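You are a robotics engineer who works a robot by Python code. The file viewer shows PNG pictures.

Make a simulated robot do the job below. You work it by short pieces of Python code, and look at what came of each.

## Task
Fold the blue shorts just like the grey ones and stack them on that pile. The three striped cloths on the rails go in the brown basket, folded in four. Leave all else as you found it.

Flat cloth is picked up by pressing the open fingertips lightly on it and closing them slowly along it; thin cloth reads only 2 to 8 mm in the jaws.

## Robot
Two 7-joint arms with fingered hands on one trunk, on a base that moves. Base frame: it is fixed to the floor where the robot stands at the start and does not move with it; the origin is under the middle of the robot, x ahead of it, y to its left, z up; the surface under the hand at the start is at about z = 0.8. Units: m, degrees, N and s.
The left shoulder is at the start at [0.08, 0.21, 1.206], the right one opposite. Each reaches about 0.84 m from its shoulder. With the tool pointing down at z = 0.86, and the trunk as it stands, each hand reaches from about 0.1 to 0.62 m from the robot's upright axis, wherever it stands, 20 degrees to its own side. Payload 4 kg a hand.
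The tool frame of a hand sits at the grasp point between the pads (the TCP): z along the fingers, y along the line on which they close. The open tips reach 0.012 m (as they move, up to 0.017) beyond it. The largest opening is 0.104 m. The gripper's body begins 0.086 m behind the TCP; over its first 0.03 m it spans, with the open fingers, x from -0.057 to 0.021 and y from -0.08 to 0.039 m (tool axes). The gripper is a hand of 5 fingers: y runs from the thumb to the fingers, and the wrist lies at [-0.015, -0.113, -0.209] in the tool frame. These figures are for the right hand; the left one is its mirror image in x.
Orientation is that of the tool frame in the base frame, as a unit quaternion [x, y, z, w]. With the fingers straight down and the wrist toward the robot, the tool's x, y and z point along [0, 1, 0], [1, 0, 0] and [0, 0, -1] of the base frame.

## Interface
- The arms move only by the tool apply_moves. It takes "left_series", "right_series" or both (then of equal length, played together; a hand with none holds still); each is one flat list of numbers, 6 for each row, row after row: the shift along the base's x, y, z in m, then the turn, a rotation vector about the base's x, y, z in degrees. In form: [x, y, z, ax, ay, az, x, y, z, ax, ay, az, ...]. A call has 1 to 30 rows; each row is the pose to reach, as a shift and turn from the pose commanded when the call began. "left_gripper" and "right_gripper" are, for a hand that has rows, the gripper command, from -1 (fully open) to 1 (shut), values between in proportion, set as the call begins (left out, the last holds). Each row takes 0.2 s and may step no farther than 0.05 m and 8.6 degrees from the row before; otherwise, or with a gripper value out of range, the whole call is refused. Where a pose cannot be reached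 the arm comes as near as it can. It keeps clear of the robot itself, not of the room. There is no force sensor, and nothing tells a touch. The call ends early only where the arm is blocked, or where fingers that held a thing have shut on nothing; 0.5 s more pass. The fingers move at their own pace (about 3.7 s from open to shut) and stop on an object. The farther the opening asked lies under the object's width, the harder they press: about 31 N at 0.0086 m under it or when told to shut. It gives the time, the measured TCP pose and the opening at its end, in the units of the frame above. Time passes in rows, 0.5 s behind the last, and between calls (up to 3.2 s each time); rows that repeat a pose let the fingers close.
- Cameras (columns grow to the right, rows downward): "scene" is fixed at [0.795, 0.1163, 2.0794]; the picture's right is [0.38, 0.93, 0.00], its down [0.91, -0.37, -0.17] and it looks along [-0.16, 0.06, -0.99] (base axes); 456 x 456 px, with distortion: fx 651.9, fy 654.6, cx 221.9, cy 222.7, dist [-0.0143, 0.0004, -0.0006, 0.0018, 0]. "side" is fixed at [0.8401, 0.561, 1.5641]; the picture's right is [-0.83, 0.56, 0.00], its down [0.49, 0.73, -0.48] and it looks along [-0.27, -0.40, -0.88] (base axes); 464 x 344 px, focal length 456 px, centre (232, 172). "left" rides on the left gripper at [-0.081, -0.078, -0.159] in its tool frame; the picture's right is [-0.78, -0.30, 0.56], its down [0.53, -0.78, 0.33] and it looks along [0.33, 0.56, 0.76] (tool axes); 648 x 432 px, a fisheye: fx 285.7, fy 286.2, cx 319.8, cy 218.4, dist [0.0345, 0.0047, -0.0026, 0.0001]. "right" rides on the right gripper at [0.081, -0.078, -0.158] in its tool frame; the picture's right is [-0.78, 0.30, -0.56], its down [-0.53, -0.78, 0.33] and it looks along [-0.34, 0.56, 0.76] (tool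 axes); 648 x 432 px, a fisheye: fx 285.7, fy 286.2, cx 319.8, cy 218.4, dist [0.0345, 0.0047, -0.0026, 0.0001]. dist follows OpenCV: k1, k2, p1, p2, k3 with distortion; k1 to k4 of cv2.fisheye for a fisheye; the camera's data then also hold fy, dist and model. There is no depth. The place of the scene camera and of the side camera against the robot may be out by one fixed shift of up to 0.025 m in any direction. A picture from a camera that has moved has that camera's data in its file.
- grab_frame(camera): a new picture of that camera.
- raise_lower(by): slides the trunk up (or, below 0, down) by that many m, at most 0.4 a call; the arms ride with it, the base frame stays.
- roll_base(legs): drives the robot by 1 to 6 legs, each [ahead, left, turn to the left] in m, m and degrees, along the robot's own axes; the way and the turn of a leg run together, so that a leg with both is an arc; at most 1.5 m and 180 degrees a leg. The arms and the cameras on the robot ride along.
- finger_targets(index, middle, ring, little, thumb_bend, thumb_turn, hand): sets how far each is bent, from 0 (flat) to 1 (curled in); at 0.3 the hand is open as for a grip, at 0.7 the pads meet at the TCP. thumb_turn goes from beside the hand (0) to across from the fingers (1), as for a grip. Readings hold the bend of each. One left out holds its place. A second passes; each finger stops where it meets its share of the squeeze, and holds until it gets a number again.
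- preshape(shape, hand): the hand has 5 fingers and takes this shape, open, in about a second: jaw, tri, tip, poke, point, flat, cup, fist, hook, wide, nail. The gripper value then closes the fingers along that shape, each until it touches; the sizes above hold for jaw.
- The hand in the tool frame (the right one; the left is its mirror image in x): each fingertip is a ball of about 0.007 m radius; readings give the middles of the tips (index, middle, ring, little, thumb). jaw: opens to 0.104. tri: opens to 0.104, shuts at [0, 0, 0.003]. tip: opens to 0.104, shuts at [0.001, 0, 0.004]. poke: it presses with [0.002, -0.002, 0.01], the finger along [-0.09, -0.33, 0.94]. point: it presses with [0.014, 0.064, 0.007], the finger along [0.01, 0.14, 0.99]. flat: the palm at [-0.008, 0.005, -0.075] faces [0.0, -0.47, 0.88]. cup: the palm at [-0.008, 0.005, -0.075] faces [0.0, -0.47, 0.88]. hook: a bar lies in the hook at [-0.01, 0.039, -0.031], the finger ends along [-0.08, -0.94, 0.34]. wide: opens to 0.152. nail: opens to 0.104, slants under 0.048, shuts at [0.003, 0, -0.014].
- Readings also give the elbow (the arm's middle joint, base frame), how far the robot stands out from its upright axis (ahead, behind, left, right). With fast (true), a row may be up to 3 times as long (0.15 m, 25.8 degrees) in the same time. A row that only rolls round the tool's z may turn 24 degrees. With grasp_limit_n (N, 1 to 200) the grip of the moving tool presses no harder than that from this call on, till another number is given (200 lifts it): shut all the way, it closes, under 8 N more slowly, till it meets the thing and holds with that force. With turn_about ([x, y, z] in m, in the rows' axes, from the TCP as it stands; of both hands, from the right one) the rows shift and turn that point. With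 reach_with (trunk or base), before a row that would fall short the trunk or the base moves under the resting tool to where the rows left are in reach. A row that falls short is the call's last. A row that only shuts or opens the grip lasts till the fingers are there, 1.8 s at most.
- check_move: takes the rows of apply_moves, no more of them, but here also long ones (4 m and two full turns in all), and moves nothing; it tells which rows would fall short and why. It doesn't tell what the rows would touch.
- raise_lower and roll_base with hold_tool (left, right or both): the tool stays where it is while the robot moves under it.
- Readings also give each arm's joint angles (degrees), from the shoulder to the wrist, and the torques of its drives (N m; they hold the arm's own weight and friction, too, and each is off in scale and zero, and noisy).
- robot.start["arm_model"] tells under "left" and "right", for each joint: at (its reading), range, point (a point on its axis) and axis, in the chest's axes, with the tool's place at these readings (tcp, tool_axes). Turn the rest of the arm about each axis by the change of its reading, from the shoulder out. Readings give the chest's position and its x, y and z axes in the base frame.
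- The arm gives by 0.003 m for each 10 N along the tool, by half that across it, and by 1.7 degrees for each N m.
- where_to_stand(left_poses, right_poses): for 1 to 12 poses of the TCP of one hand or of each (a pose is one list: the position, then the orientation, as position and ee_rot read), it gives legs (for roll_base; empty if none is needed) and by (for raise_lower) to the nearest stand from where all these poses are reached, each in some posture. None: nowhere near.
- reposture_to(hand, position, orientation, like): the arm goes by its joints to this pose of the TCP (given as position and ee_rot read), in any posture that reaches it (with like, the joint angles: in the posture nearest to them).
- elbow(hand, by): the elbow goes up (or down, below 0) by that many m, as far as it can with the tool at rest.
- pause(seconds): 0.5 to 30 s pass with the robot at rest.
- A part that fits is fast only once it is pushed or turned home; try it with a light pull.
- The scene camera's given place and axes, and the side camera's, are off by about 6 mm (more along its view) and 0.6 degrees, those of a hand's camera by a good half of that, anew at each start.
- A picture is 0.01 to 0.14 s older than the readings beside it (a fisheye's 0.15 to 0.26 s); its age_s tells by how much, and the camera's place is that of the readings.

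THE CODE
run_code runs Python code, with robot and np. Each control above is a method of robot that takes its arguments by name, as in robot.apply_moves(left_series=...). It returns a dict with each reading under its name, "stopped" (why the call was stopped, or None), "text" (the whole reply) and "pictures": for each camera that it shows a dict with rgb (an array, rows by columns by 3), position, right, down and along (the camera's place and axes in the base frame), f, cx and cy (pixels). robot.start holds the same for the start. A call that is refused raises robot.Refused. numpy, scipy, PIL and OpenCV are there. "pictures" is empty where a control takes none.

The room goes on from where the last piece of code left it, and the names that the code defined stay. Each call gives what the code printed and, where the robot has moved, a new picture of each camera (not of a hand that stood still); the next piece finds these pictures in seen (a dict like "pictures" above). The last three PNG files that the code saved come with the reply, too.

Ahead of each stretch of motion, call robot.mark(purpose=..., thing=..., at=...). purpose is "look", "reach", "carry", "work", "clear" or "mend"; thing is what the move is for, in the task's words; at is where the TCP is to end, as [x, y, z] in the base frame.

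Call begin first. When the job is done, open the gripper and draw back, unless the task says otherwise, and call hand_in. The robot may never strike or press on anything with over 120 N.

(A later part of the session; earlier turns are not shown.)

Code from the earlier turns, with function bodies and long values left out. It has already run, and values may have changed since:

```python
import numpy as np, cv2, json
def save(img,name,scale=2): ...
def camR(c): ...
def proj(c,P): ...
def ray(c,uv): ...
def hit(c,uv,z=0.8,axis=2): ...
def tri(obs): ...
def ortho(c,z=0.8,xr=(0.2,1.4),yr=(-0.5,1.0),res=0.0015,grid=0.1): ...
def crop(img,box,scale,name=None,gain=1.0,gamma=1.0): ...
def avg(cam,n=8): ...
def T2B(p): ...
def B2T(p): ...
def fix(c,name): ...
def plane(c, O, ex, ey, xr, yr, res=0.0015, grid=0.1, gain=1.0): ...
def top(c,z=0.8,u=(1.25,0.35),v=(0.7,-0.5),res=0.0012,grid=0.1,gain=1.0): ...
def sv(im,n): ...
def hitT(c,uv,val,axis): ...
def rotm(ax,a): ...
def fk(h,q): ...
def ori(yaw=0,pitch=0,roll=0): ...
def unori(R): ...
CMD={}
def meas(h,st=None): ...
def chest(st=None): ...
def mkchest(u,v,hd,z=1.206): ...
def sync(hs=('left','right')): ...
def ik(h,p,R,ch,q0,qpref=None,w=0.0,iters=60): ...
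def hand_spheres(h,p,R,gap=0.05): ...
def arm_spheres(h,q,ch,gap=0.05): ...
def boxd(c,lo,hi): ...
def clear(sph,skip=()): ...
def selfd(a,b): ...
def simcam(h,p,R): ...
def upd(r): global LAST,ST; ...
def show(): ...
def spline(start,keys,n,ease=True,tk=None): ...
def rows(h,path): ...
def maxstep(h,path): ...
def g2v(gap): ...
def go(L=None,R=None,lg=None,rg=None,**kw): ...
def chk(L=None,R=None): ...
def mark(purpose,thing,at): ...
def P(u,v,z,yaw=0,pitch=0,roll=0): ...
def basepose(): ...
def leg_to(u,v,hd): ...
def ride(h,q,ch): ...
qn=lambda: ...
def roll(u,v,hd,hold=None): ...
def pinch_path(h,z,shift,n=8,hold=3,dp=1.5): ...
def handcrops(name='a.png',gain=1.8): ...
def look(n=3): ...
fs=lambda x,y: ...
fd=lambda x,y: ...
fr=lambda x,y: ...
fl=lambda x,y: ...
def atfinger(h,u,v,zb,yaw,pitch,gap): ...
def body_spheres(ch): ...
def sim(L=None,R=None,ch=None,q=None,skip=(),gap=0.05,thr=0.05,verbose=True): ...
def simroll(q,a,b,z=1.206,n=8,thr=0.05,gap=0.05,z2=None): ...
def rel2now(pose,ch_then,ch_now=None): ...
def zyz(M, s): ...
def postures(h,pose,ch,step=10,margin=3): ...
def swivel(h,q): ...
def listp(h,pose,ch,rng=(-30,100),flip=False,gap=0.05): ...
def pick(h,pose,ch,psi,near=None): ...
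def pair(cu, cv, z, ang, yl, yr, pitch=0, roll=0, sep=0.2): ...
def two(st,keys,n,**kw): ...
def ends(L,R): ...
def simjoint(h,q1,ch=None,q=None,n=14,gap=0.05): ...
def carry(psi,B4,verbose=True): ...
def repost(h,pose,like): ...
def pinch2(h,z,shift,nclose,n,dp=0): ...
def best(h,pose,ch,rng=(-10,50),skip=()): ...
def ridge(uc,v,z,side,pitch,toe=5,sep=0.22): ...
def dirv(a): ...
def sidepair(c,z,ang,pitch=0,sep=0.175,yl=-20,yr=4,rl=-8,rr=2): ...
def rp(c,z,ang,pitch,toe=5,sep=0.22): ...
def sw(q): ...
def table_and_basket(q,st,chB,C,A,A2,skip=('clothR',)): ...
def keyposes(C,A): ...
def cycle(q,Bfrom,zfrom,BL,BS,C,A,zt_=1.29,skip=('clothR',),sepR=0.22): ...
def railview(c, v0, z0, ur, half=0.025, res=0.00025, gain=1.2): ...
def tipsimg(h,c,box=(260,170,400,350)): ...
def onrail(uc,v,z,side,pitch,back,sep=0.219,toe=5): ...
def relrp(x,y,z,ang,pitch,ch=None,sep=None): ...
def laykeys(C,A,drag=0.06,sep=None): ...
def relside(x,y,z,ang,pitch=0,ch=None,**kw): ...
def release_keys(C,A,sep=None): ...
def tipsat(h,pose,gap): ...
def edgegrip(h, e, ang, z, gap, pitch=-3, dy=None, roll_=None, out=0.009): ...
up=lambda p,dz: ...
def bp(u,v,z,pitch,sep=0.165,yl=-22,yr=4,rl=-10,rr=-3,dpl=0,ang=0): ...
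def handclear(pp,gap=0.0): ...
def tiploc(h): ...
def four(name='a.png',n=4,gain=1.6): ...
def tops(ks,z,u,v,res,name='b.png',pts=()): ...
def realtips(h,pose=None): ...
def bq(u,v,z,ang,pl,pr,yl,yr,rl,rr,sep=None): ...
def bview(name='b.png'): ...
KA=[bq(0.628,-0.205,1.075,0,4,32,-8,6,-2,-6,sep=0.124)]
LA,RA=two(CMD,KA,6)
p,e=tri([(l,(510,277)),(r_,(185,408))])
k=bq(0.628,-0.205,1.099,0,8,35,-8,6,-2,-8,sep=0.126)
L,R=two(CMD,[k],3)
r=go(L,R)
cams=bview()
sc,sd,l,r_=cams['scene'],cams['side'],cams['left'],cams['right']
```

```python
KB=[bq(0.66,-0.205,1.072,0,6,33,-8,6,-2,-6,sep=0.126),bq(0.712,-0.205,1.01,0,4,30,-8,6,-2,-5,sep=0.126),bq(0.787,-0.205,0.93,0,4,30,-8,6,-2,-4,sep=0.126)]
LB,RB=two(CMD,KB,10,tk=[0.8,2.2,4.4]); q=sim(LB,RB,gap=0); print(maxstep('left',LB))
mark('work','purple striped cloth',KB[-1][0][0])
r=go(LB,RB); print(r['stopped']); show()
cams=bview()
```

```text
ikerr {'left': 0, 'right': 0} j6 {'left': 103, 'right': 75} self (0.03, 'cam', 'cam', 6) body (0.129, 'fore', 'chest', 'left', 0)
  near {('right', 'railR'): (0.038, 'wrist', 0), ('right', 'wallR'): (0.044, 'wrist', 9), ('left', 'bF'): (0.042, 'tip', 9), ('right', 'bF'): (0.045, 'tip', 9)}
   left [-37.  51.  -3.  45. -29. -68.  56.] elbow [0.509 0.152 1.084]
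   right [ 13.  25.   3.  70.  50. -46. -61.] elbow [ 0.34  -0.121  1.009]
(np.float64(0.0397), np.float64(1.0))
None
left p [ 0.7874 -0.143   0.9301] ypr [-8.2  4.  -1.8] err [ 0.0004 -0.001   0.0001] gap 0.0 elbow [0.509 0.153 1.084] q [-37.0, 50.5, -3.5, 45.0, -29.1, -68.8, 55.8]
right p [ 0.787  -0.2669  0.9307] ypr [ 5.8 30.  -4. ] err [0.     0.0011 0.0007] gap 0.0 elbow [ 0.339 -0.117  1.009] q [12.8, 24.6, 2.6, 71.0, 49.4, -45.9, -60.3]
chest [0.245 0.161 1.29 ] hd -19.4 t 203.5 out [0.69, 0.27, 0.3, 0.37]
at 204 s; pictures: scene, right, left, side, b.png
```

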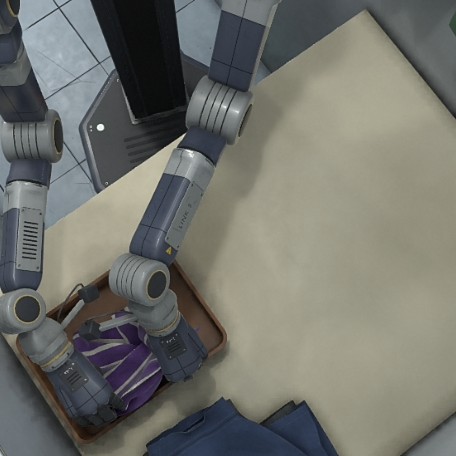

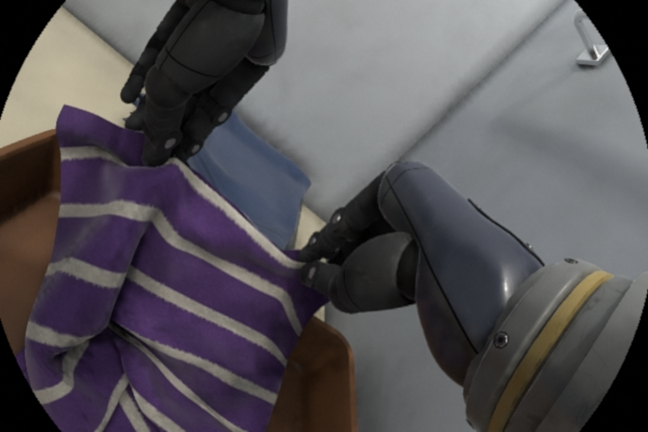

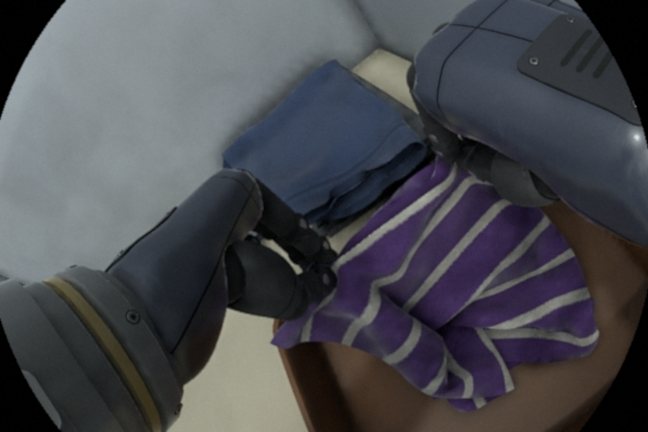

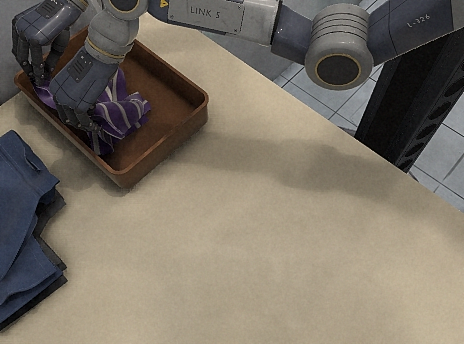

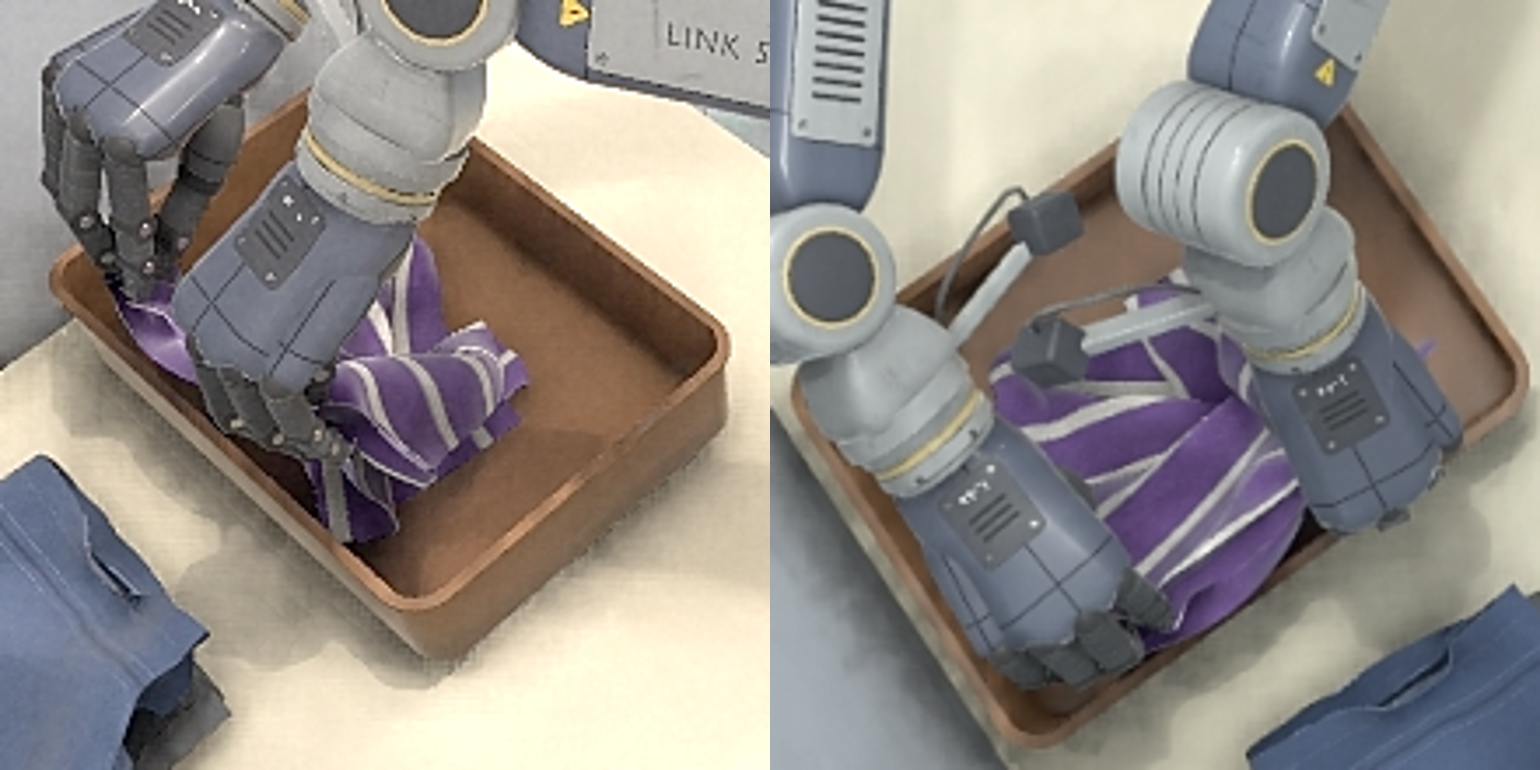

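```python
S_=0.126
def tryk(keys,n,tk,st=None,q=None,gap=0,skip=(),ch=None):
    L,R=two(st or CMD,keys,n,tk=tk)
    if st is None: print(maxstep('left',L),maxstep('right',R))
    q=sim(L,R,ch,q,skip,gap); return L,R,q
for a,vv,u0 in [(0,0.12,0.62),(-10,0.16,0.63),(-15,0.18,0.65)]:
    d=dirv(a); S0=np.array([u0,vv]); f=lambda s,z,pl,pr,**k: bq(*(S0+s*d),z,a,pl,pr,-8,8,-2,0,sep=S_)
    KU=[bq(0.755,-0.205,1.04,0,10,36,-8,6,-2,-6,sep=S_),bq(0.73,-0.15,1.16,0,20,46,-10,6,-6,-8,sep=S_),bq(0.68,0.03,1.16,a/2,20,46,-8,8,-4,-2,sep=S_),f(0,1.095,14,42)]
    KD=[f(0.075,1.035,10,38),f(0.17,0.985,10,38),f(0.26,0.935,12,38),f(0.32,0.90,14,40)]
    print('==',a,vv,u0)
    L1,R1,q=tryk(KU,20,[1.1,2.5,4.3,5.6]); L2,R2,q=tryk(KD,14,[1,2.1,3.1,3.8],ends(L1,R1),q)
```

```text
== 0 0.12 0.62
(np.float64(0.051), np.float64(3.4)) (np.float64(0.051), np.float64(3.1))
ikerr {'left': 0.013, 'right': 0} j6 {'left': 112, 'right': 60} self (0.03, 'cam', 'cam', 0) body (0.01, 'wrist', 'chest', 'left', 17)
  near {('right', 'wallR'): (0.045, 'wrist', 0), ('right', 'railR'): (0.043, 'wrist', 7)}
   left [ -37.   10.    2.  144.  -36. -110.   20.] elbow [0.406 0.304 0.991]
   right [-22. -11. -21. 133. -23. -45.  16.] elbow [ 0.172 -0.075  0.999]
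ikerr {'left': 0.007, 'right': 0} j6 {'left': 106, 'right': 44} self (0.029, 'cam', 'cam', 9) body (0.023, 'wrist', 'chest', 'left', 0)
  near {('right', 'pile'): (0.045, 'tip', 13)}
   left [ -8.  28.  19.  72.  -8. -47.   1.] elbow [0.493 0.27  1.015]
   right [-32.  43.  12.  31. -31.   4.  22.] elbow [ 0.431 -0.018  1.055]
== -10 0.16 0.63
(np.float64(0.0491), np.float64(3.4)) (np.float64(0.05), np.float64(3.1))
ikerr {'left': 0.0383, 'right': 0} j6 {'left': 112, 'right': 64} self (0.03, 'cam', 'cam', 0) body (0.031, 'wrist', 'chest', 'left', 15)
  near {('right', 'wallR'): (0.045, 'wrist', 0), ('right', 'railR'): (0.043, 'wrist', 7)}
   left [   1.   14.   -1.  142.    1. -108.    2.] elbow [0.438 0.316 0.994]
   right [-36.  -1. -29. 125. -55. -64.  43.] elbow [ 0.229 -0.079  0.989]
ikerr {'left': 0.0291, 'right': 0} j6 {'left': 104, 'right': 62} self (0.029, 'cam', 'cam', 9) body (0.069, 'wrist', 'chest', 'right', 0)
  near {('right', 'pile'): (0.037, 'tip', 13)}
   left [  9.  31.  -4.  65.   9. -45.  -6.] elbow [0.523 0.309 1.023]
   right [-26.  41. -15.  34. -87. -17. 102.] elbow [ 0.43  -0.047  1.05 ]
== -15 0.18 0.65
(np.float64(0.0484), np.float64(3.4)) (np.float64(0.0498), np.float64(3.1))
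ikerr {'left': 0.0023, 'right': 0} j6 {'left': 111, 'right': 74} self (0.019, 'fore', 'cam', 19) body (0.046, 'wrist', 'chest', 'left', 14)
  near {('right', 'wallR'): (0.045, 'wrist', 0), ('right', 'railR'): (0.043, 'wrist', 7)}
   left [  -3.   10.   20.  145.   16. -106.  -10.] elbow [0.417 0.313 0.992]
   right [-41.   8. -31. 117. -60. -74.  49.] elbow [ 0.275 -0.064  0.99 ]
ikerr {'left': 0, 'right': 0} j6 {'left': 103, 'right': 72} self (0.02, 'fore', 'cam', 0) body (0.07, 'wrist', 'chest', 'right', 0)
  near {('right', 'pile'): (0.036, 'tip', 13)}
   left [ -1.  37.  17.  58.  11. -46. -24.] elbow [0.539 0.271 1.038]
   right [-26.  45. -23.  28. -83. -25. 106.] elbow [ 0.446 -0.047  1.064]
at 204 s; pictures: none, as the robot has not moved
```

```python
def relbq(x,y,z,ang,*a,ch=None,**k):
    ch=ch or chest(); c0=mkchest(0,0,0,ch[0][2]); return tuple(rel2now(p,c0,ch) for p in bq(x,y,z,ang,*a,**k))
KU=[bq(0.755,-0.205,1.04,0,10,36,-8,6,-2,-6,sep=S_),bq(0.74,-0.16,1.155,-3,18,44,-10,6,-4,-6,sep=S_),relbq(0.485,-0.01,1.15,0,16,42,-8,8,-2,0,sep=S_)]
L1,R1,q=tryk(KU,14,[1.1,2.4,4.0])
B0=(0.245,0.161,-19.4); B1=(0.09,0.155,0); B2=(0.24,0.155,0)
ch1,st=simroll(q,B0,B1,z=1.29)
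g=lambda x,z,pl,pr: relbq(x,-0.01,z,0,pl,pr,-8,8,-2,0,sep=S_,ch=ch1)
KD=[g(0.48,1.085,14,40),g(0.54,1.035,10,36),g(0.65,0.975,10,36)]
L2,R2,q=tryk(KD,10,[0.8,1.7,3],st,q,ch=ch1)
ch2,st=simroll(q,B1,B2,z=1.29)
```

```text
(np.float64(0.0507), np.float64(3.7)) (np.float64(0.0509), np.float64(3.0))
ikerr {'left': 0, 'right': 0} j6 {'left': 103, 'right': 62} self (0.027, 'cam', 'cam', 10) body (0.094, 'wrist', 'chest', 'right', 13)
  near {('right', 'wallR'): (0.045, 'wrist', 0), ('right', 'railR'): (0.039, 'wrist', 6)}
   left [ -25.   37.    0.  119.  -12. -103.    8.] elbow [0.505 0.219 1.037]
   right [-17.   9.  -9. 130. -20. -63.  15.] elbow [ 0.275 -0.067  0.99 ]
roll near {} {'left': (array([0.575, 0.208, 1.15 ]), array([-8., 16., -2.])), 'right': (array([0.575, 0.082, 1.15 ]), array([ 8., 42.,  0.]))}
ikerr {'left': 0, 'right': 0} j6 {'left': 101, 'right': 59} self (0.028, 'cam', 'cam', 4) body (0.099, 'wrist', 'chest', 'right', 0)
  near {}
   left [-17.  38.   4.  72.  -5. -63.   6.] elbow [0.328 0.312 1.041]
   right [-11.  20.  -4.  81. -14. -29.  15.] elbow [ 0.249 -0.041  1.001]
roll near {} {'left': (array([0.89 , 0.208, 0.975]), array([-8., 10., -2.])), 'right': (array([0.89 , 0.082, 0.975]), array([ 8., 36.,  0.]))}
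at 204 s; pictures: none, as the robot has not moved
```

```python
mark('mend','purple striped cloth',[0.575,0.208,1.15])
L1,R1=two(CMD,KU,15,tk=[1.1,2.4,4.0])
r=go(L1,R1); print(r['stopped'])
r=roll(*B1); print(r['stopped']); show()
```

```text
None
None
left p [0.578  0.203  1.1485] ypr [-8.1 15.8 -1.9] err [0. 0. 0.] gap 0.0 elbow [0.319 0.294 1.038] q [-24.7, 36.8, -0.2, 118.7, -12.4, -103.4, 8.8]
right p [0.5771 0.0778 1.1495] ypr [ 7.8 41.9  0. ] err [0. 0. 0.] gap 0.0 elbow [ 0.195 -0.052  0.99 ] q [-17.0, 8.9, -9.5, 130.3, -20.0, -62.6, 14.7]
chest [0.091 0.153 1.29 ] hd -0.4 t 209.1 out [0.53, 0.27, 0.3, 0.29]
at 209 s; pictures: scene, right, left, side
```

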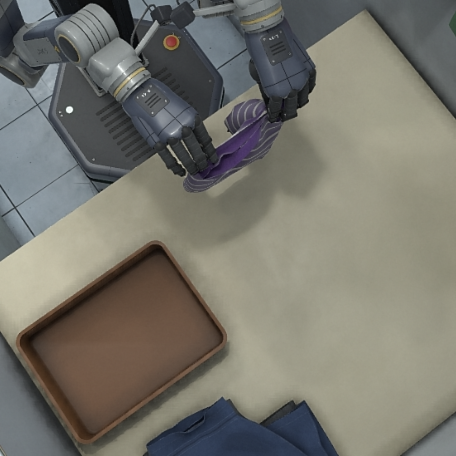

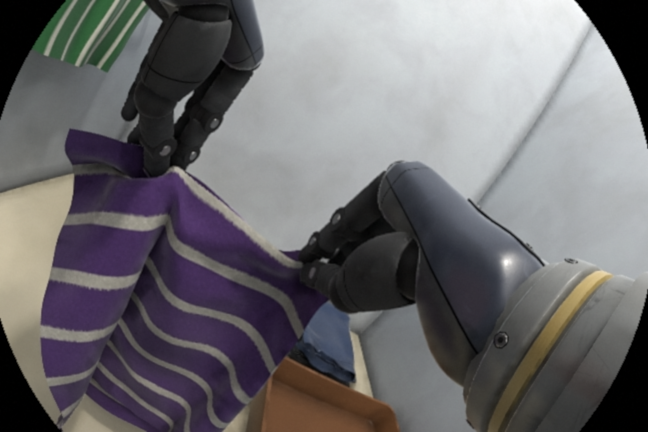

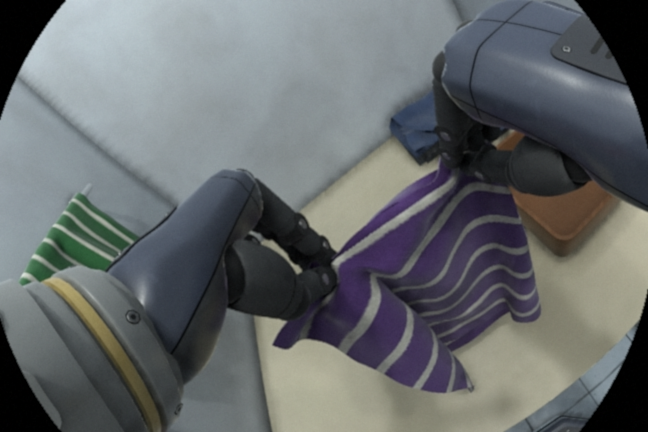

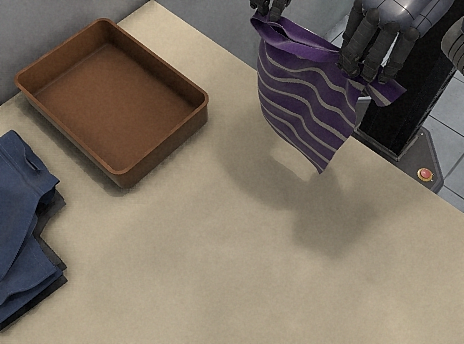

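```python
kL=P(0.574,0.202,1.10,-30,8,4); kR=P(0.574,0.081,1.132,2,40,0)
print(handclear((kL,kR)),np.linalg.norm(kL[0]-kR[0]))
L,R,q=tryk([(kL,kR)],6,[1])
r=go(L,R); print(r['stopped']); show()
cams=look(3)
sv(np.hstack([np.array(crop(cams['side']['rgb'],(220,0,440,220),3.5,None,1.4,0.75)),np.array(crop(cams['scene']['rgb'],(130,20,350,240),3.5,None,1.3,0.8))]),'b.png')
```

```text
((-0.001, 'cam', 'cam'), {}) 0.1251598977308626
(np.float64(0.0121), np.float64(5.7)) (np.float64(0.0045), np.float64(1.5))
ikerr {'left': 0, 'right': 0} j6 {'left': 102, 'right': 65} self (-0.001, 'cam', 'cam', 5) body (0.095, 'wrist', 'chest', 'right', 0)
  near {}
   left [ -19.   34.    2.  114.    5. -102.  -11.] elbow [0.311 0.312 1.029]
   right [-21.   9. -12. 127. -32. -66.  24.] elbow [ 0.193 -0.052  0.99 ]
None
left p [0.574  0.2022 1.0999] ypr [-30.2   7.9   3.7] err [ 0.      0.0002 -0.0001] gap 0.0 elbow [0.312 0.314 1.029] q [-18.9, 33.6, 1.9, 114.1, 5.2, -102.8, -10.7]
right p [0.5742 0.0818 1.1315] ypr [ 1.9 40.1  0.2] err [ 0.0002  0.0008 -0.0005] gap 0.0 elbow [ 0.191 -0.052  0.99 ] q [-21.3, 8.1, -12.1, 127.9, -32.9, -65.5, 24.5]
chest [0.092 0.154 1.29 ] hd -0.4 t 214.0 out [0.53, 0.27, 0.29, 0.29]
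at 215 s; pictures: scene, right, left, side, b.png
```

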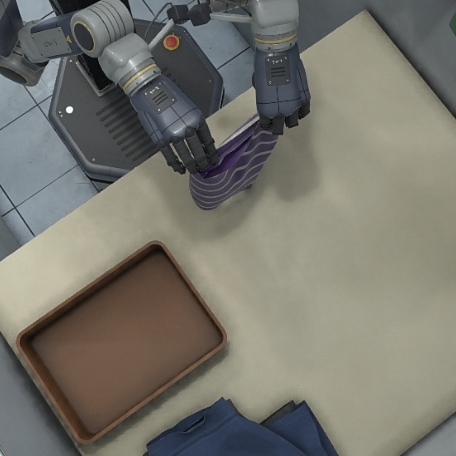

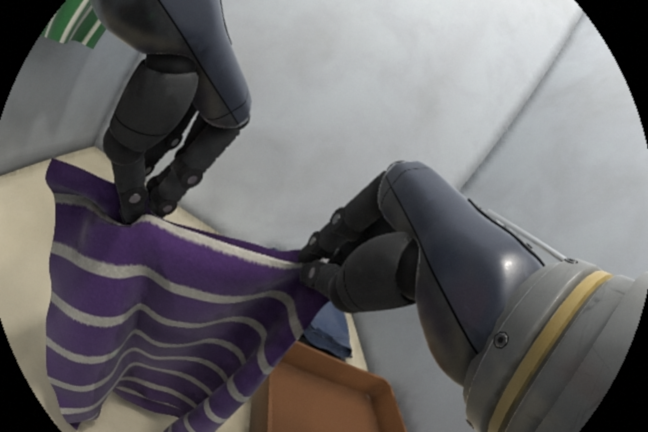

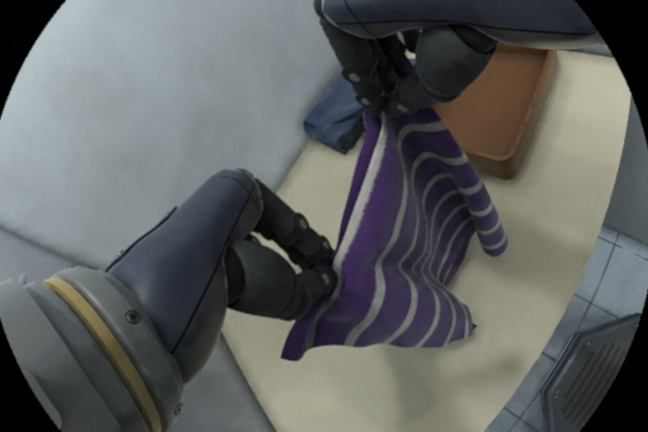

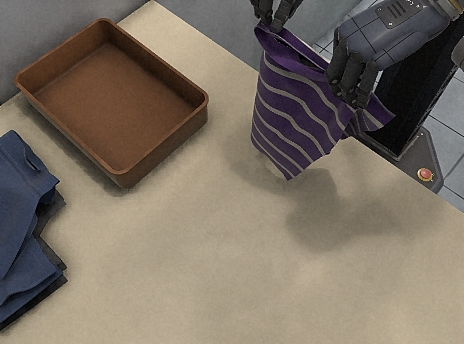

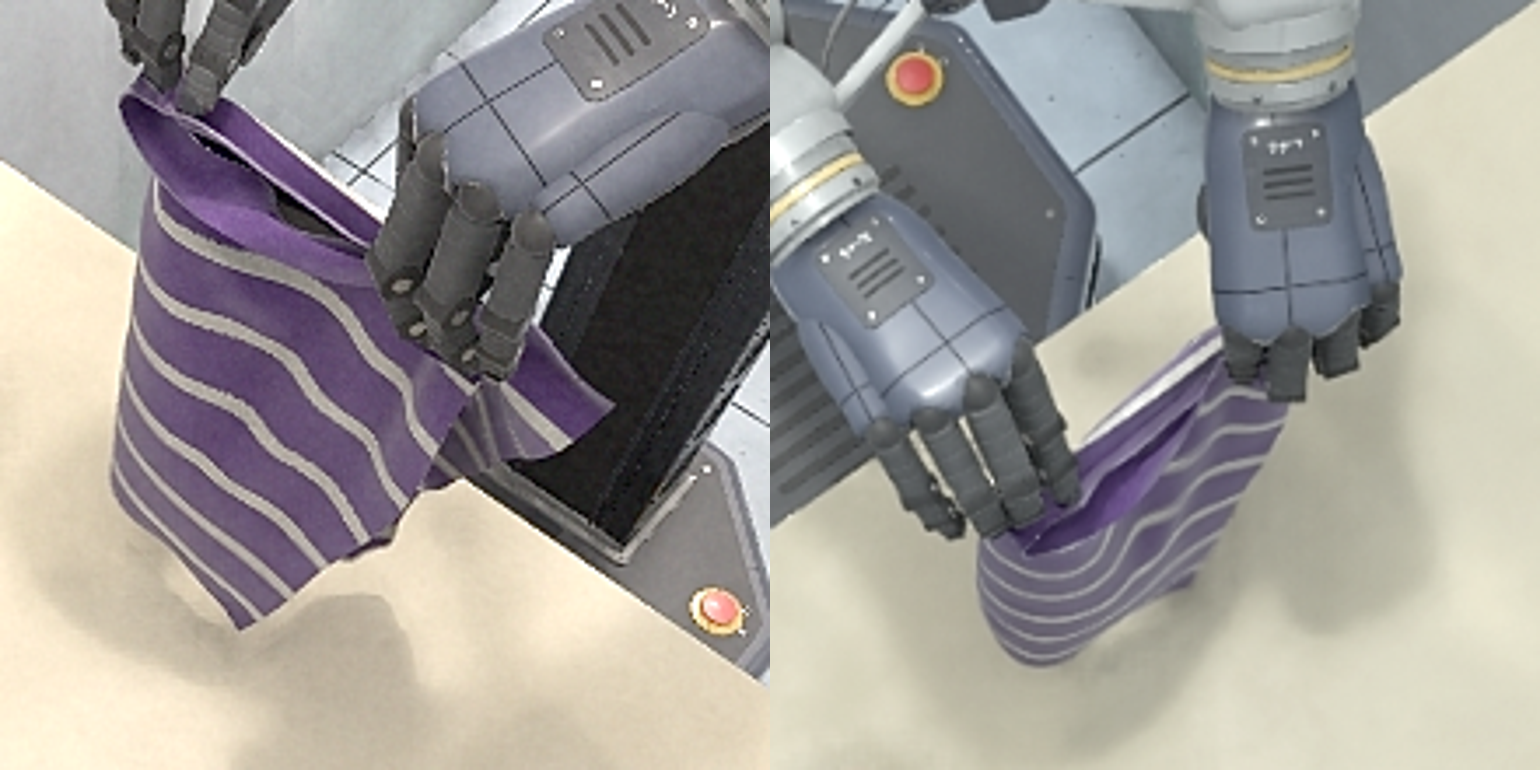

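```python
B0=(0.092,0.154,-0.4); B1=(-0.07,0.155,0); B2=(0.24,0.155,0)
ch1,st=simroll(qn(),B0,B1,z=1.29)
g=lambda x,z,pl,pr,dz=0.004: (lambda p:((p[0][0]-[0,0,dz],p[0][1]),(p[1][0]+[0,0,dz],p[1][1])))(relbq(x,-0.01,z,0,pl,pr,-10,6,0,0,sep=S_,ch=ch1))
KD=[g(0.45,1.05,6,36),g(0.445,0.93,2,30),g(0.48,0.875,0,28),g(0.56,0.865,2,28),g(0.65,0.865,4,30)]
L2,R2,q=tryk(KD,16,[0.8,2,2.8,3.7,4.7],st,qn(),ch=ch1)
ch2,st=simroll(q,B1,B2,z=1.29)
```

```text
roll near {} {'left': (array([0.41 , 0.205, 1.103]), array([-30.,   8.,   4.])), 'right': (array([0.411, 0.085, 1.134]), array([ 2., 40.,  0.]))}
ikerr {'left': 0, 'right': 0} j6 {'left': 102, 'right': 63} self (0.005, 'cam', 'cam', 0) body (0.094, 'elbow', 'col', 'right', 7)
  near {}
   left [-17.  37.   4.  53.  -5. -50.   5.] elbow [0.165 0.315 1.039]
   right [-13.  20.  -3.  64. -27. -20.  30.] elbow [ 0.091 -0.037  1.002]
roll near {('right', 'pile'): (0.048, 'tip', 7)} {'left': (array([0.89 , 0.208, 0.861]), array([-10.,   4.,  -0.])), 'right': (array([0.89 , 0.082, 0.869]), array([ 6., 30.,  0.]))}
at 215 s; pictures: none, as the robot has not moved
```

```python
B1=(-0.11,0.155,0)
mark('mend','purple striped cloth',[0.54,0.208,0.865])
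r=roll(*B1); print(r['stopped'])
ch1=chest()
KD=[g(0.475,1.04,6,36),g(0.47,0.93,2,30),g(0.50,0.878,0,28),g(0.57,0.866,2,28),g(0.65,0.865,4,30)]
L,R,q=tryk(KD,18,[0.8,2,2.9,4.0,5.4])
r=go(L,R); print(r['stopped']); show()
```

```text
None
(np.float64(0.0391), np.float64(5.9)) (np.float64(0.0372), np.float64(2.1))
ikerr {'left': 0, 'right': 0} j6 {'left': 101, 'right': 62} self (0.005, 'cam', 'cam', 0) body (0.098, 'elbow', 'col', 'right', 6)
  near {}
   left [-17.  37.   4.  53.  -5. -50.   5.] elbow [0.13  0.314 1.039]
   right [-13.  20.  -4.  64. -27. -20.  31.] elbow [ 0.057 -0.04   1.001]
None
left p [0.5444 0.2079 0.8597] ypr [-9.8  3.7  0. ] err [-0.0002 -0.0003 -0.0003] gap 0.0 elbow [0.128 0.318 1.037] q [-16.4, 36.5, 2.6, 54.8, -5.3, -50.5, 5.7]
right p [0.5456 0.0824 0.8682] ypr [ 6.2 30.   0.2] err [0.0007 0.0002 0.0002] gap 0.0 elbow [ 0.055 -0.041  1.   ] q [-11.9, 19.6, -4.9, 65.4, -26.0, -20.4, 30.3]
chest [-0.103  0.153  1.29 ] hd 0.2 t 221.3 out [0.7, 0.27, 0.29, 0.29]
at 221 s; pictures: scene, right, left, side
```

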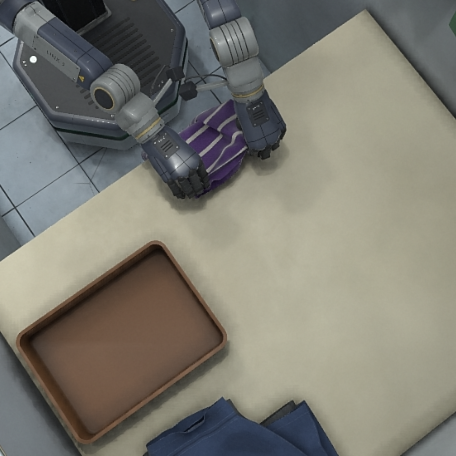

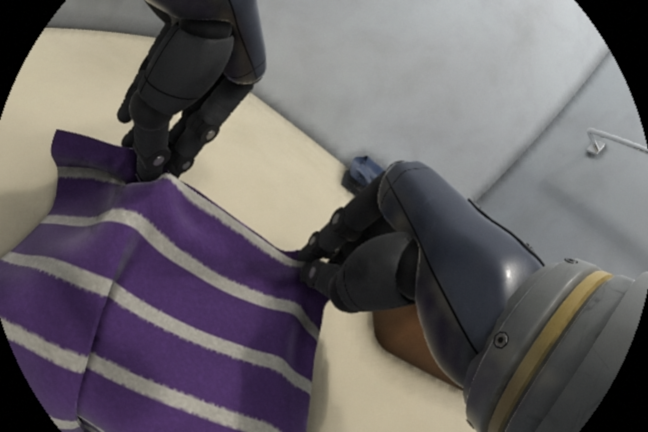

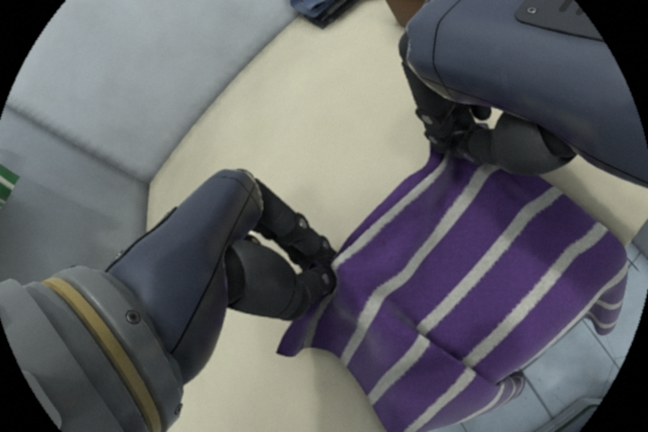

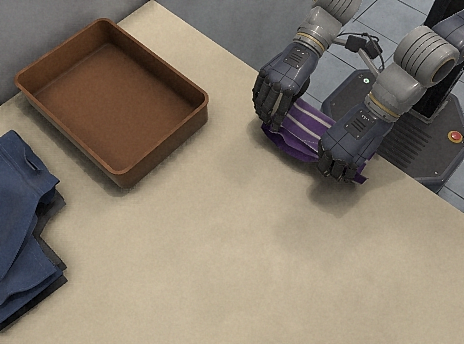

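```python
mark('mend','purple striped cloth',[0.885,0.208,0.86])
r=roll(0.235,0.155,0); print(r['stopped']); show()
cams=look(3); tops(('scene','side'),0.803,(0.98,0.55),(0.38,-0.05),0.0007)
```

```text
None
left p [0.8866 0.2077 0.8589] ypr [-9.9  3.8 -0. ] err [0. 0. 0.] gap 0.0 elbow [0.468 0.318 1.036] q [-16.5, 36.1, 2.5, 55.4, -5.4, -50.5, 5.8]
right p [0.8868 0.0826 0.8672] ypr [ 6.2 29.9  0.1] err [0. 0. 0.] gap 0.0 elbow [ 0.394 -0.04   1.   ] q [-12.0, 19.3, -4.8, 66.0, -26.1, -20.5, 30.3]
chest [0.242 0.154 1.29 ] hd 0.1 t 223.8 out [0.7, 0.27, 0.29, 0.29]
at 224 s; pictures: scene, right, left, side, b.png
```

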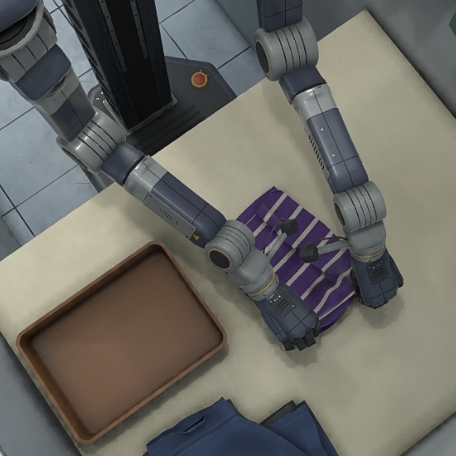

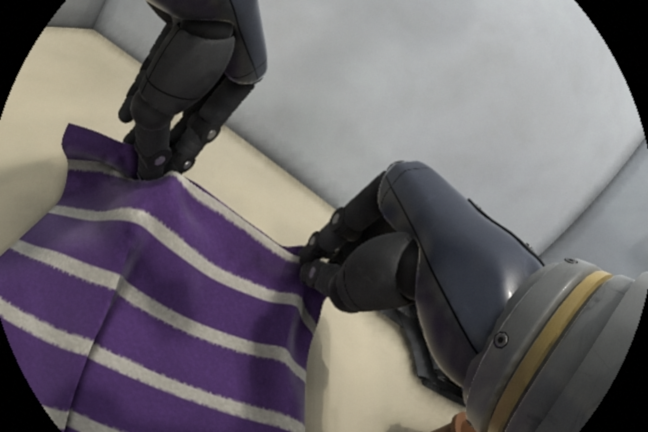

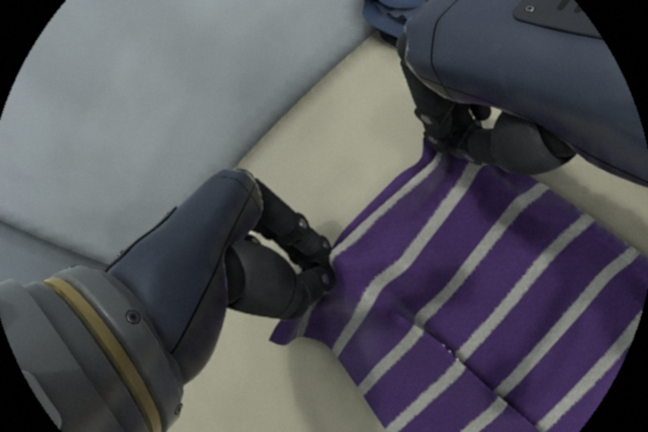

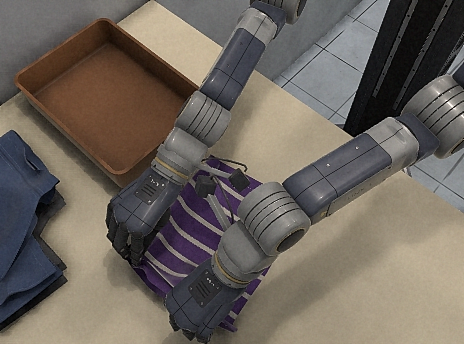

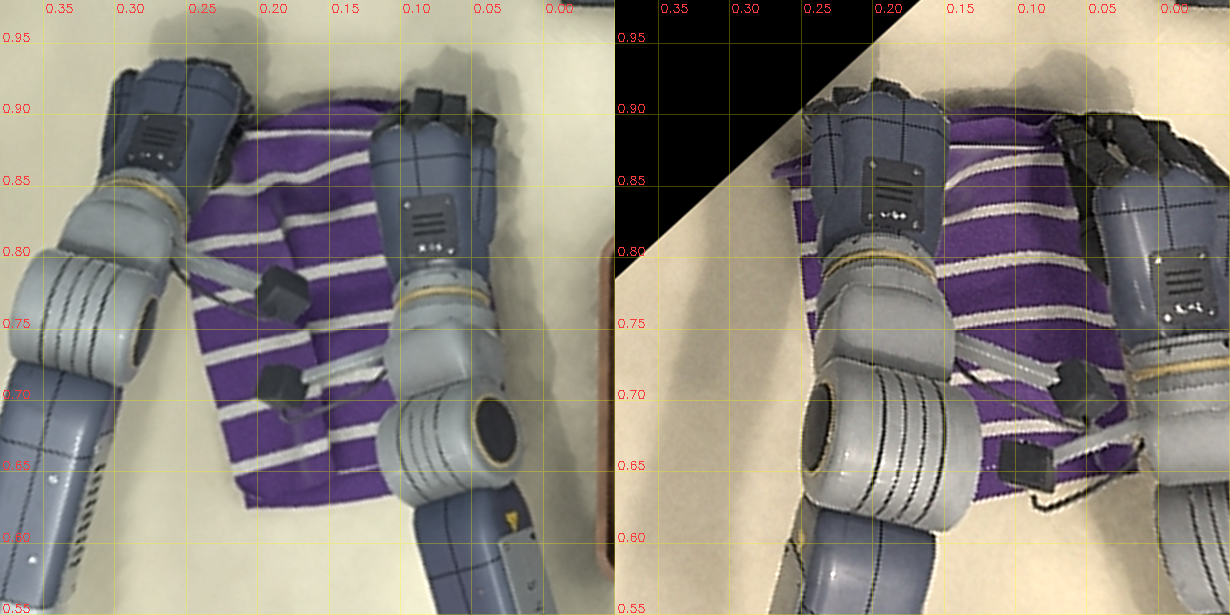

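```python
KF=[bq(0.84,0.14,0.89,3,0,27,-10,6,0,0,sep=S_),bq(0.775,0.128,0.914,7,-6,21,-12,6,-2,1,sep=S_),bq(0.712,0.117,0.88,10,-12,14,-14,6,-3,2,sep=S_),bq(0.668,0.11,0.834,10,-16,8,-16,6,-4,3,sep=S_)]
for k in KF: print(handclear(k))
L,R,q=tryk(KF,14,[0.8,1.7,2.7,3.7])
mark('work','purple striped cloth',KF[-1][0][0])
r=go(L,R); print(r['stopped']); show()
cams=look(3); tops(('scene','side'),0.806,(0.86,0.55),(0.32,-0.05),0.0006)
```

```text
((0.025, 'cam', 'cam'), {})
((0.025, 'cam', 'cam'), {})
((0.02, 'cam', 'cam'), {})
((0.012, 'cam', 'cam'), {})
(np.float64(0.0338), np.float64(2.9)) (np.float64(0.0302), np.float64(3.4))
ikerr {'left': 0, 'right': 0} j6 {'left': 83, 'right': 48} self (0.012, 'cam', 'cam', 13) body (0.083, 'elbow', 'col', 'right', 13)
  near {('right', 'pile'): (0.04, 'tip', 0), ('right', 'bL'): (0.038, 'palm', 13)}
   left [-29.  11.   1.  89.  -5. -80.  24.] elbow [0.351 0.344 0.991]
   right [  1.  -9. -10. 100.   9. -48. -11.] elbow [ 0.254 -0.059  0.996]
None
left p [0.6543 0.1716 0.8354] ypr [ -6.1 -15.6  -3.9] err [-0.0027 -0.0005  0.0014] gap 0.0 elbow [0.348 0.346 0.991] q [-28.9, 11.2, 0.1, 89.5, -5.5, -79.6, 24.4]
right p [0.6761 0.0487 0.8357] ypr [15.9  8.3  3.3] err [-0.0028  0.0008  0.0017] gap 0.0 elbow [ 0.248 -0.058  0.996] q [0.6, -8.8, -8.9, 100.5, 9.5, -47.4, -10.9]
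chest [0.236 0.154 1.29 ] hd 0.1 t 227.1 out [0.49, 0.27, 0.3, 0.28]
at 227 s; pictures: scene, right, left, side, b.png
```

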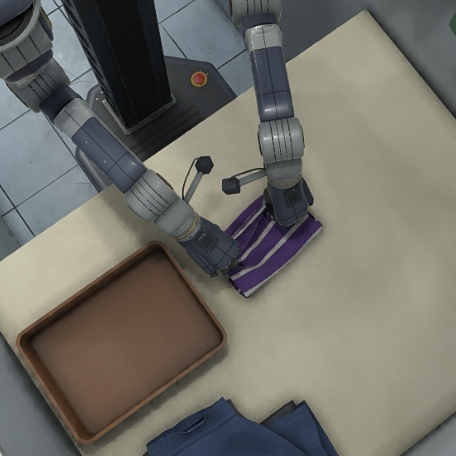

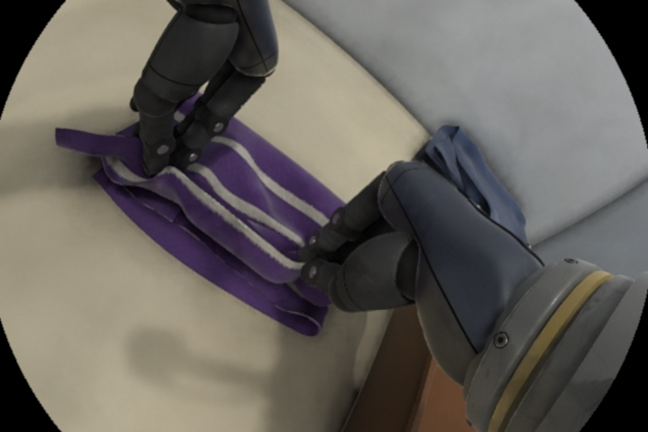

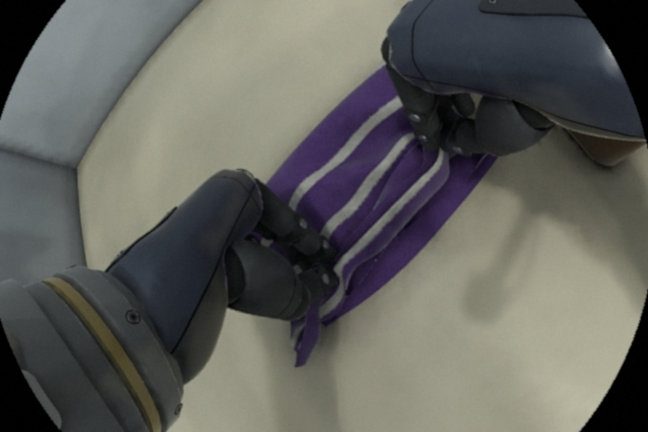

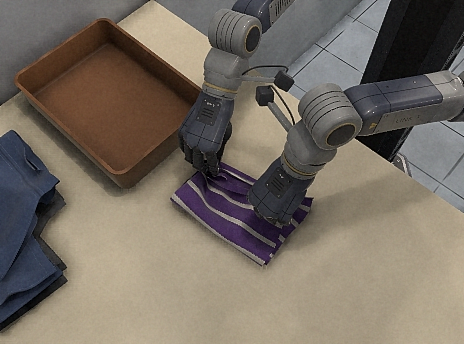

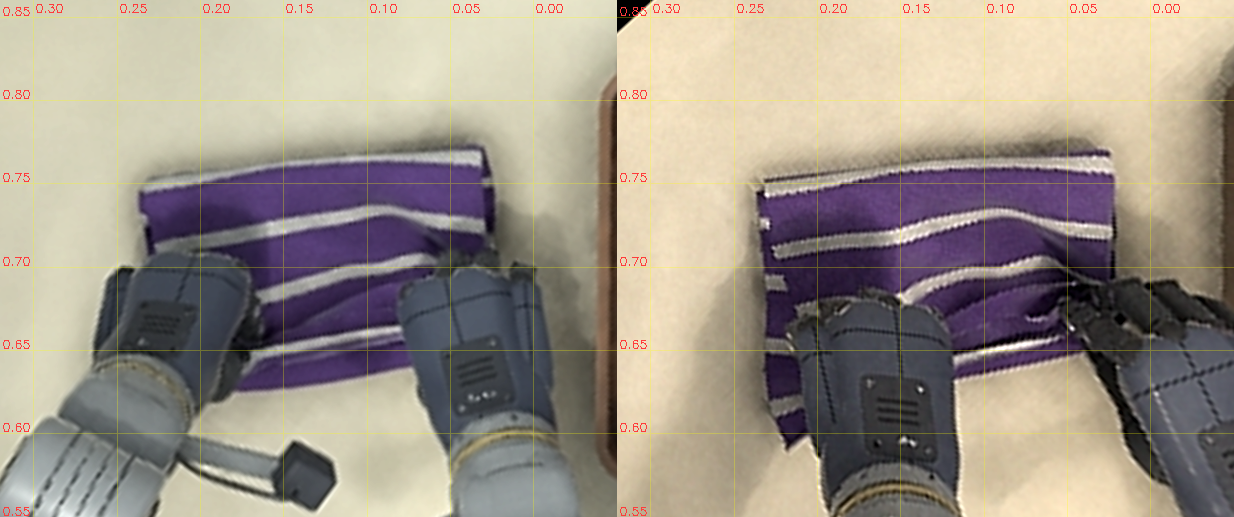

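```python
d10=dirv(8)
def mv(p,dxy,dz,dpitch=0):
    a=unori(p[1]); return (p[0]+np.r_[dxy,dz],ori(a[0],a[1]+dpitch,a[2]))
cL,cR=CMD['left'],CMD['right']
ANG=5.5; n_=dirv(ANG); t2=dirv(ANG+90); gl=gr=0.034
PL=edgegrip('left',[0.7535,0.214],ANG,0.8115,gl,-3,-15,-4,out=0.009); PR=edgegrip('right',[0.769,0.052],ANG,0.8115,gr,-3,13,3,out=0.009)
print(np.linalg.norm(PL[0]-PR[0]),handclear((PL,PR),gl))
keys=[(mv(cL,-0.003*d10,-0.008),mv(cR,-0.003*d10,-0.007,-4)),(mv(cL,-0.018*d10,-0.008),mv(cR,-0.018*d10,-0.007,-10)),(mv(cL,-0.045*d10+[0,0.003],0.004),mv(cR,-0.045*d10-[0,0.003],0.004,-12)),
      (P(0.63,0.19,0.885,-8,-10,-6),P(0.652,0.045,0.885,17,0,4)),(up(PL,0.05),up(PR,0.05)),(up(PL,0.022),up(PR,0.022))]
L,R,q=tryk(keys,20,[1,3.2,5,6.6,9,10.5],gap=0.03)
```

```text
0.1509423255604063 ((-0.009, 'cam', 'cam'), {})
(np.float64(0.0429), np.float64(3.4)) (np.float64(0.0397), np.float64(2.2))
ikerr {'left': 0, 'right': 0} j6 {'left': 82, 'right': 70} self (-0.024, 'cam', 'cam', 9) body (0.088, 'elbow', 'col', 'right', 9)
  near {('right', 'bL'): (0.034, 'knuck', 8), ('right', 'bN'): (0.047, 'palm', 8)}
   left [-22.  14.   5.  82.  -3. -62.  10.] elbow [0.363 0.341 0.994]
   right [ -1.  16. -11.  81.  10. -63.  -8.] elbow [ 0.377 -0.06   0.995]
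at 227 s; pictures: none, as the robot has not moved
```

```python
PL=edgegrip('left',[0.753,0.218],ANG,0.8118,gl,-3,-14,-7,out=0.009); PR=edgegrip('right',[0.7695,0.049],ANG,0.8118,gr,-3,12,6,out=0.009)
print(np.linalg.norm(PL[0]-PR[0]),handclear((PL,PR),gl)); print(tipsat('left',PL,gl).round(4)); print(tipsat('right',PR,gr).round(4))
keys=[(P(0.654,0.172,0.827,-7,-16,-7),P(0.676,0.0475,0.828,16,5,5)),(P(0.639,0.171,0.827,-9,-16,-10),P(0.661,0.045,0.827,16,-1,8)),(P(0.612,0.176,0.839,-10,-15,-12),P(0.634,0.040,0.839,16,-4,8)),
      (P(0.63,0.195,0.885,-10,-10,-10),P(0.652,0.045,0.885,17,-3,7)),(up(PL,0.05),up(PR,0.05)),(up(PL,0.022),up(PR,0.022))]
L,R,q=tryk(keys,20,[1,3.2,5,6.6,9,10.5],gap=0.03)
```

```text
0.15916440884834732 ((0.014, 'cam', 'cam'), {})
[[0.7637 0.2012 0.8073]
 [0.766  0.2179 0.8052]
 [0.7696 0.2339 0.8072]
 [0.7736 0.2501 0.8192]
 [0.7162 0.2145 0.8101]]
[[0.7769 0.0659 0.8072]
 [0.7819 0.0497 0.8054]
 [0.7879 0.0345 0.8077]
 [0.7944 0.0194 0.82  ]
 [0.7321 0.0454 0.8101]]
(np.float64(0.0426), np.float64(2.8)) (np.float64(0.0397), np.float64(2.0))
ikerr {'left': 0, 'right': 0} j6 {'left': 80, 'right': 74} self (0.001, 'cam', 'cam', 6) body (0.088, 'elbow', 'col', 'right', 0)
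  near {('right', 'bL'): (0.028, 'knuck', 7), ('right', 'bN'): (0.042, 'palm', 8), ('right', 'bF'): (0.043, 'knuck', 19)}
   left [-21.  13.   6.  83.   1. -62.   9.] elbow [0.36  0.343 0.994]
   right [  0.  16.  -9.  80.  13. -63.  -9.] elbow [ 0.377 -0.06   0.995]
at 227 s; pictures: none, as the robot has not moved
```

```python
mark('clear','purple striped cloth',keys[3][0][0])
r=go(L[:12],R[:12],gl,gr); print(r['stopped'])
mark('reach','purple striped cloth',PL[0])
r=go(L[12:],R[12:]); print(r['stopped']); show()
cams=look(3); tops(('left','right','side'),0.808,(0.83,0.58),(0.29,-0.02),0.00062,pts=list(realtips('left'))+list(realtips('right')))
```

```text
None
None
left p [0.7401 0.2099 0.8351] ypr [-8.7 -3.  -6.8] err [-0.0009 -0.0012  0.0013] gap 0.0345 elbow [0.358 0.346 0.993] q [-21.0, 13.0, 4.9, 83.7, 0.3, -62.0, 9.4]
right p [0.7557 0.0519 0.8342] ypr [17.4 -2.9  6.1] err [-0.0004 -0.0007  0.0004] gap 0.0348 elbow [ 0.374 -0.058  0.995] q [-0.1, 15.2, -8.2, 81.2, 13.3, -63.2, -9.0]
chest [0.237 0.154 1.29 ] hd 0.1 t 233.1 out [0.59, 0.27, 0.29, 0.28]
at 233 s; pictures: scene, right, left, side, b.png
```

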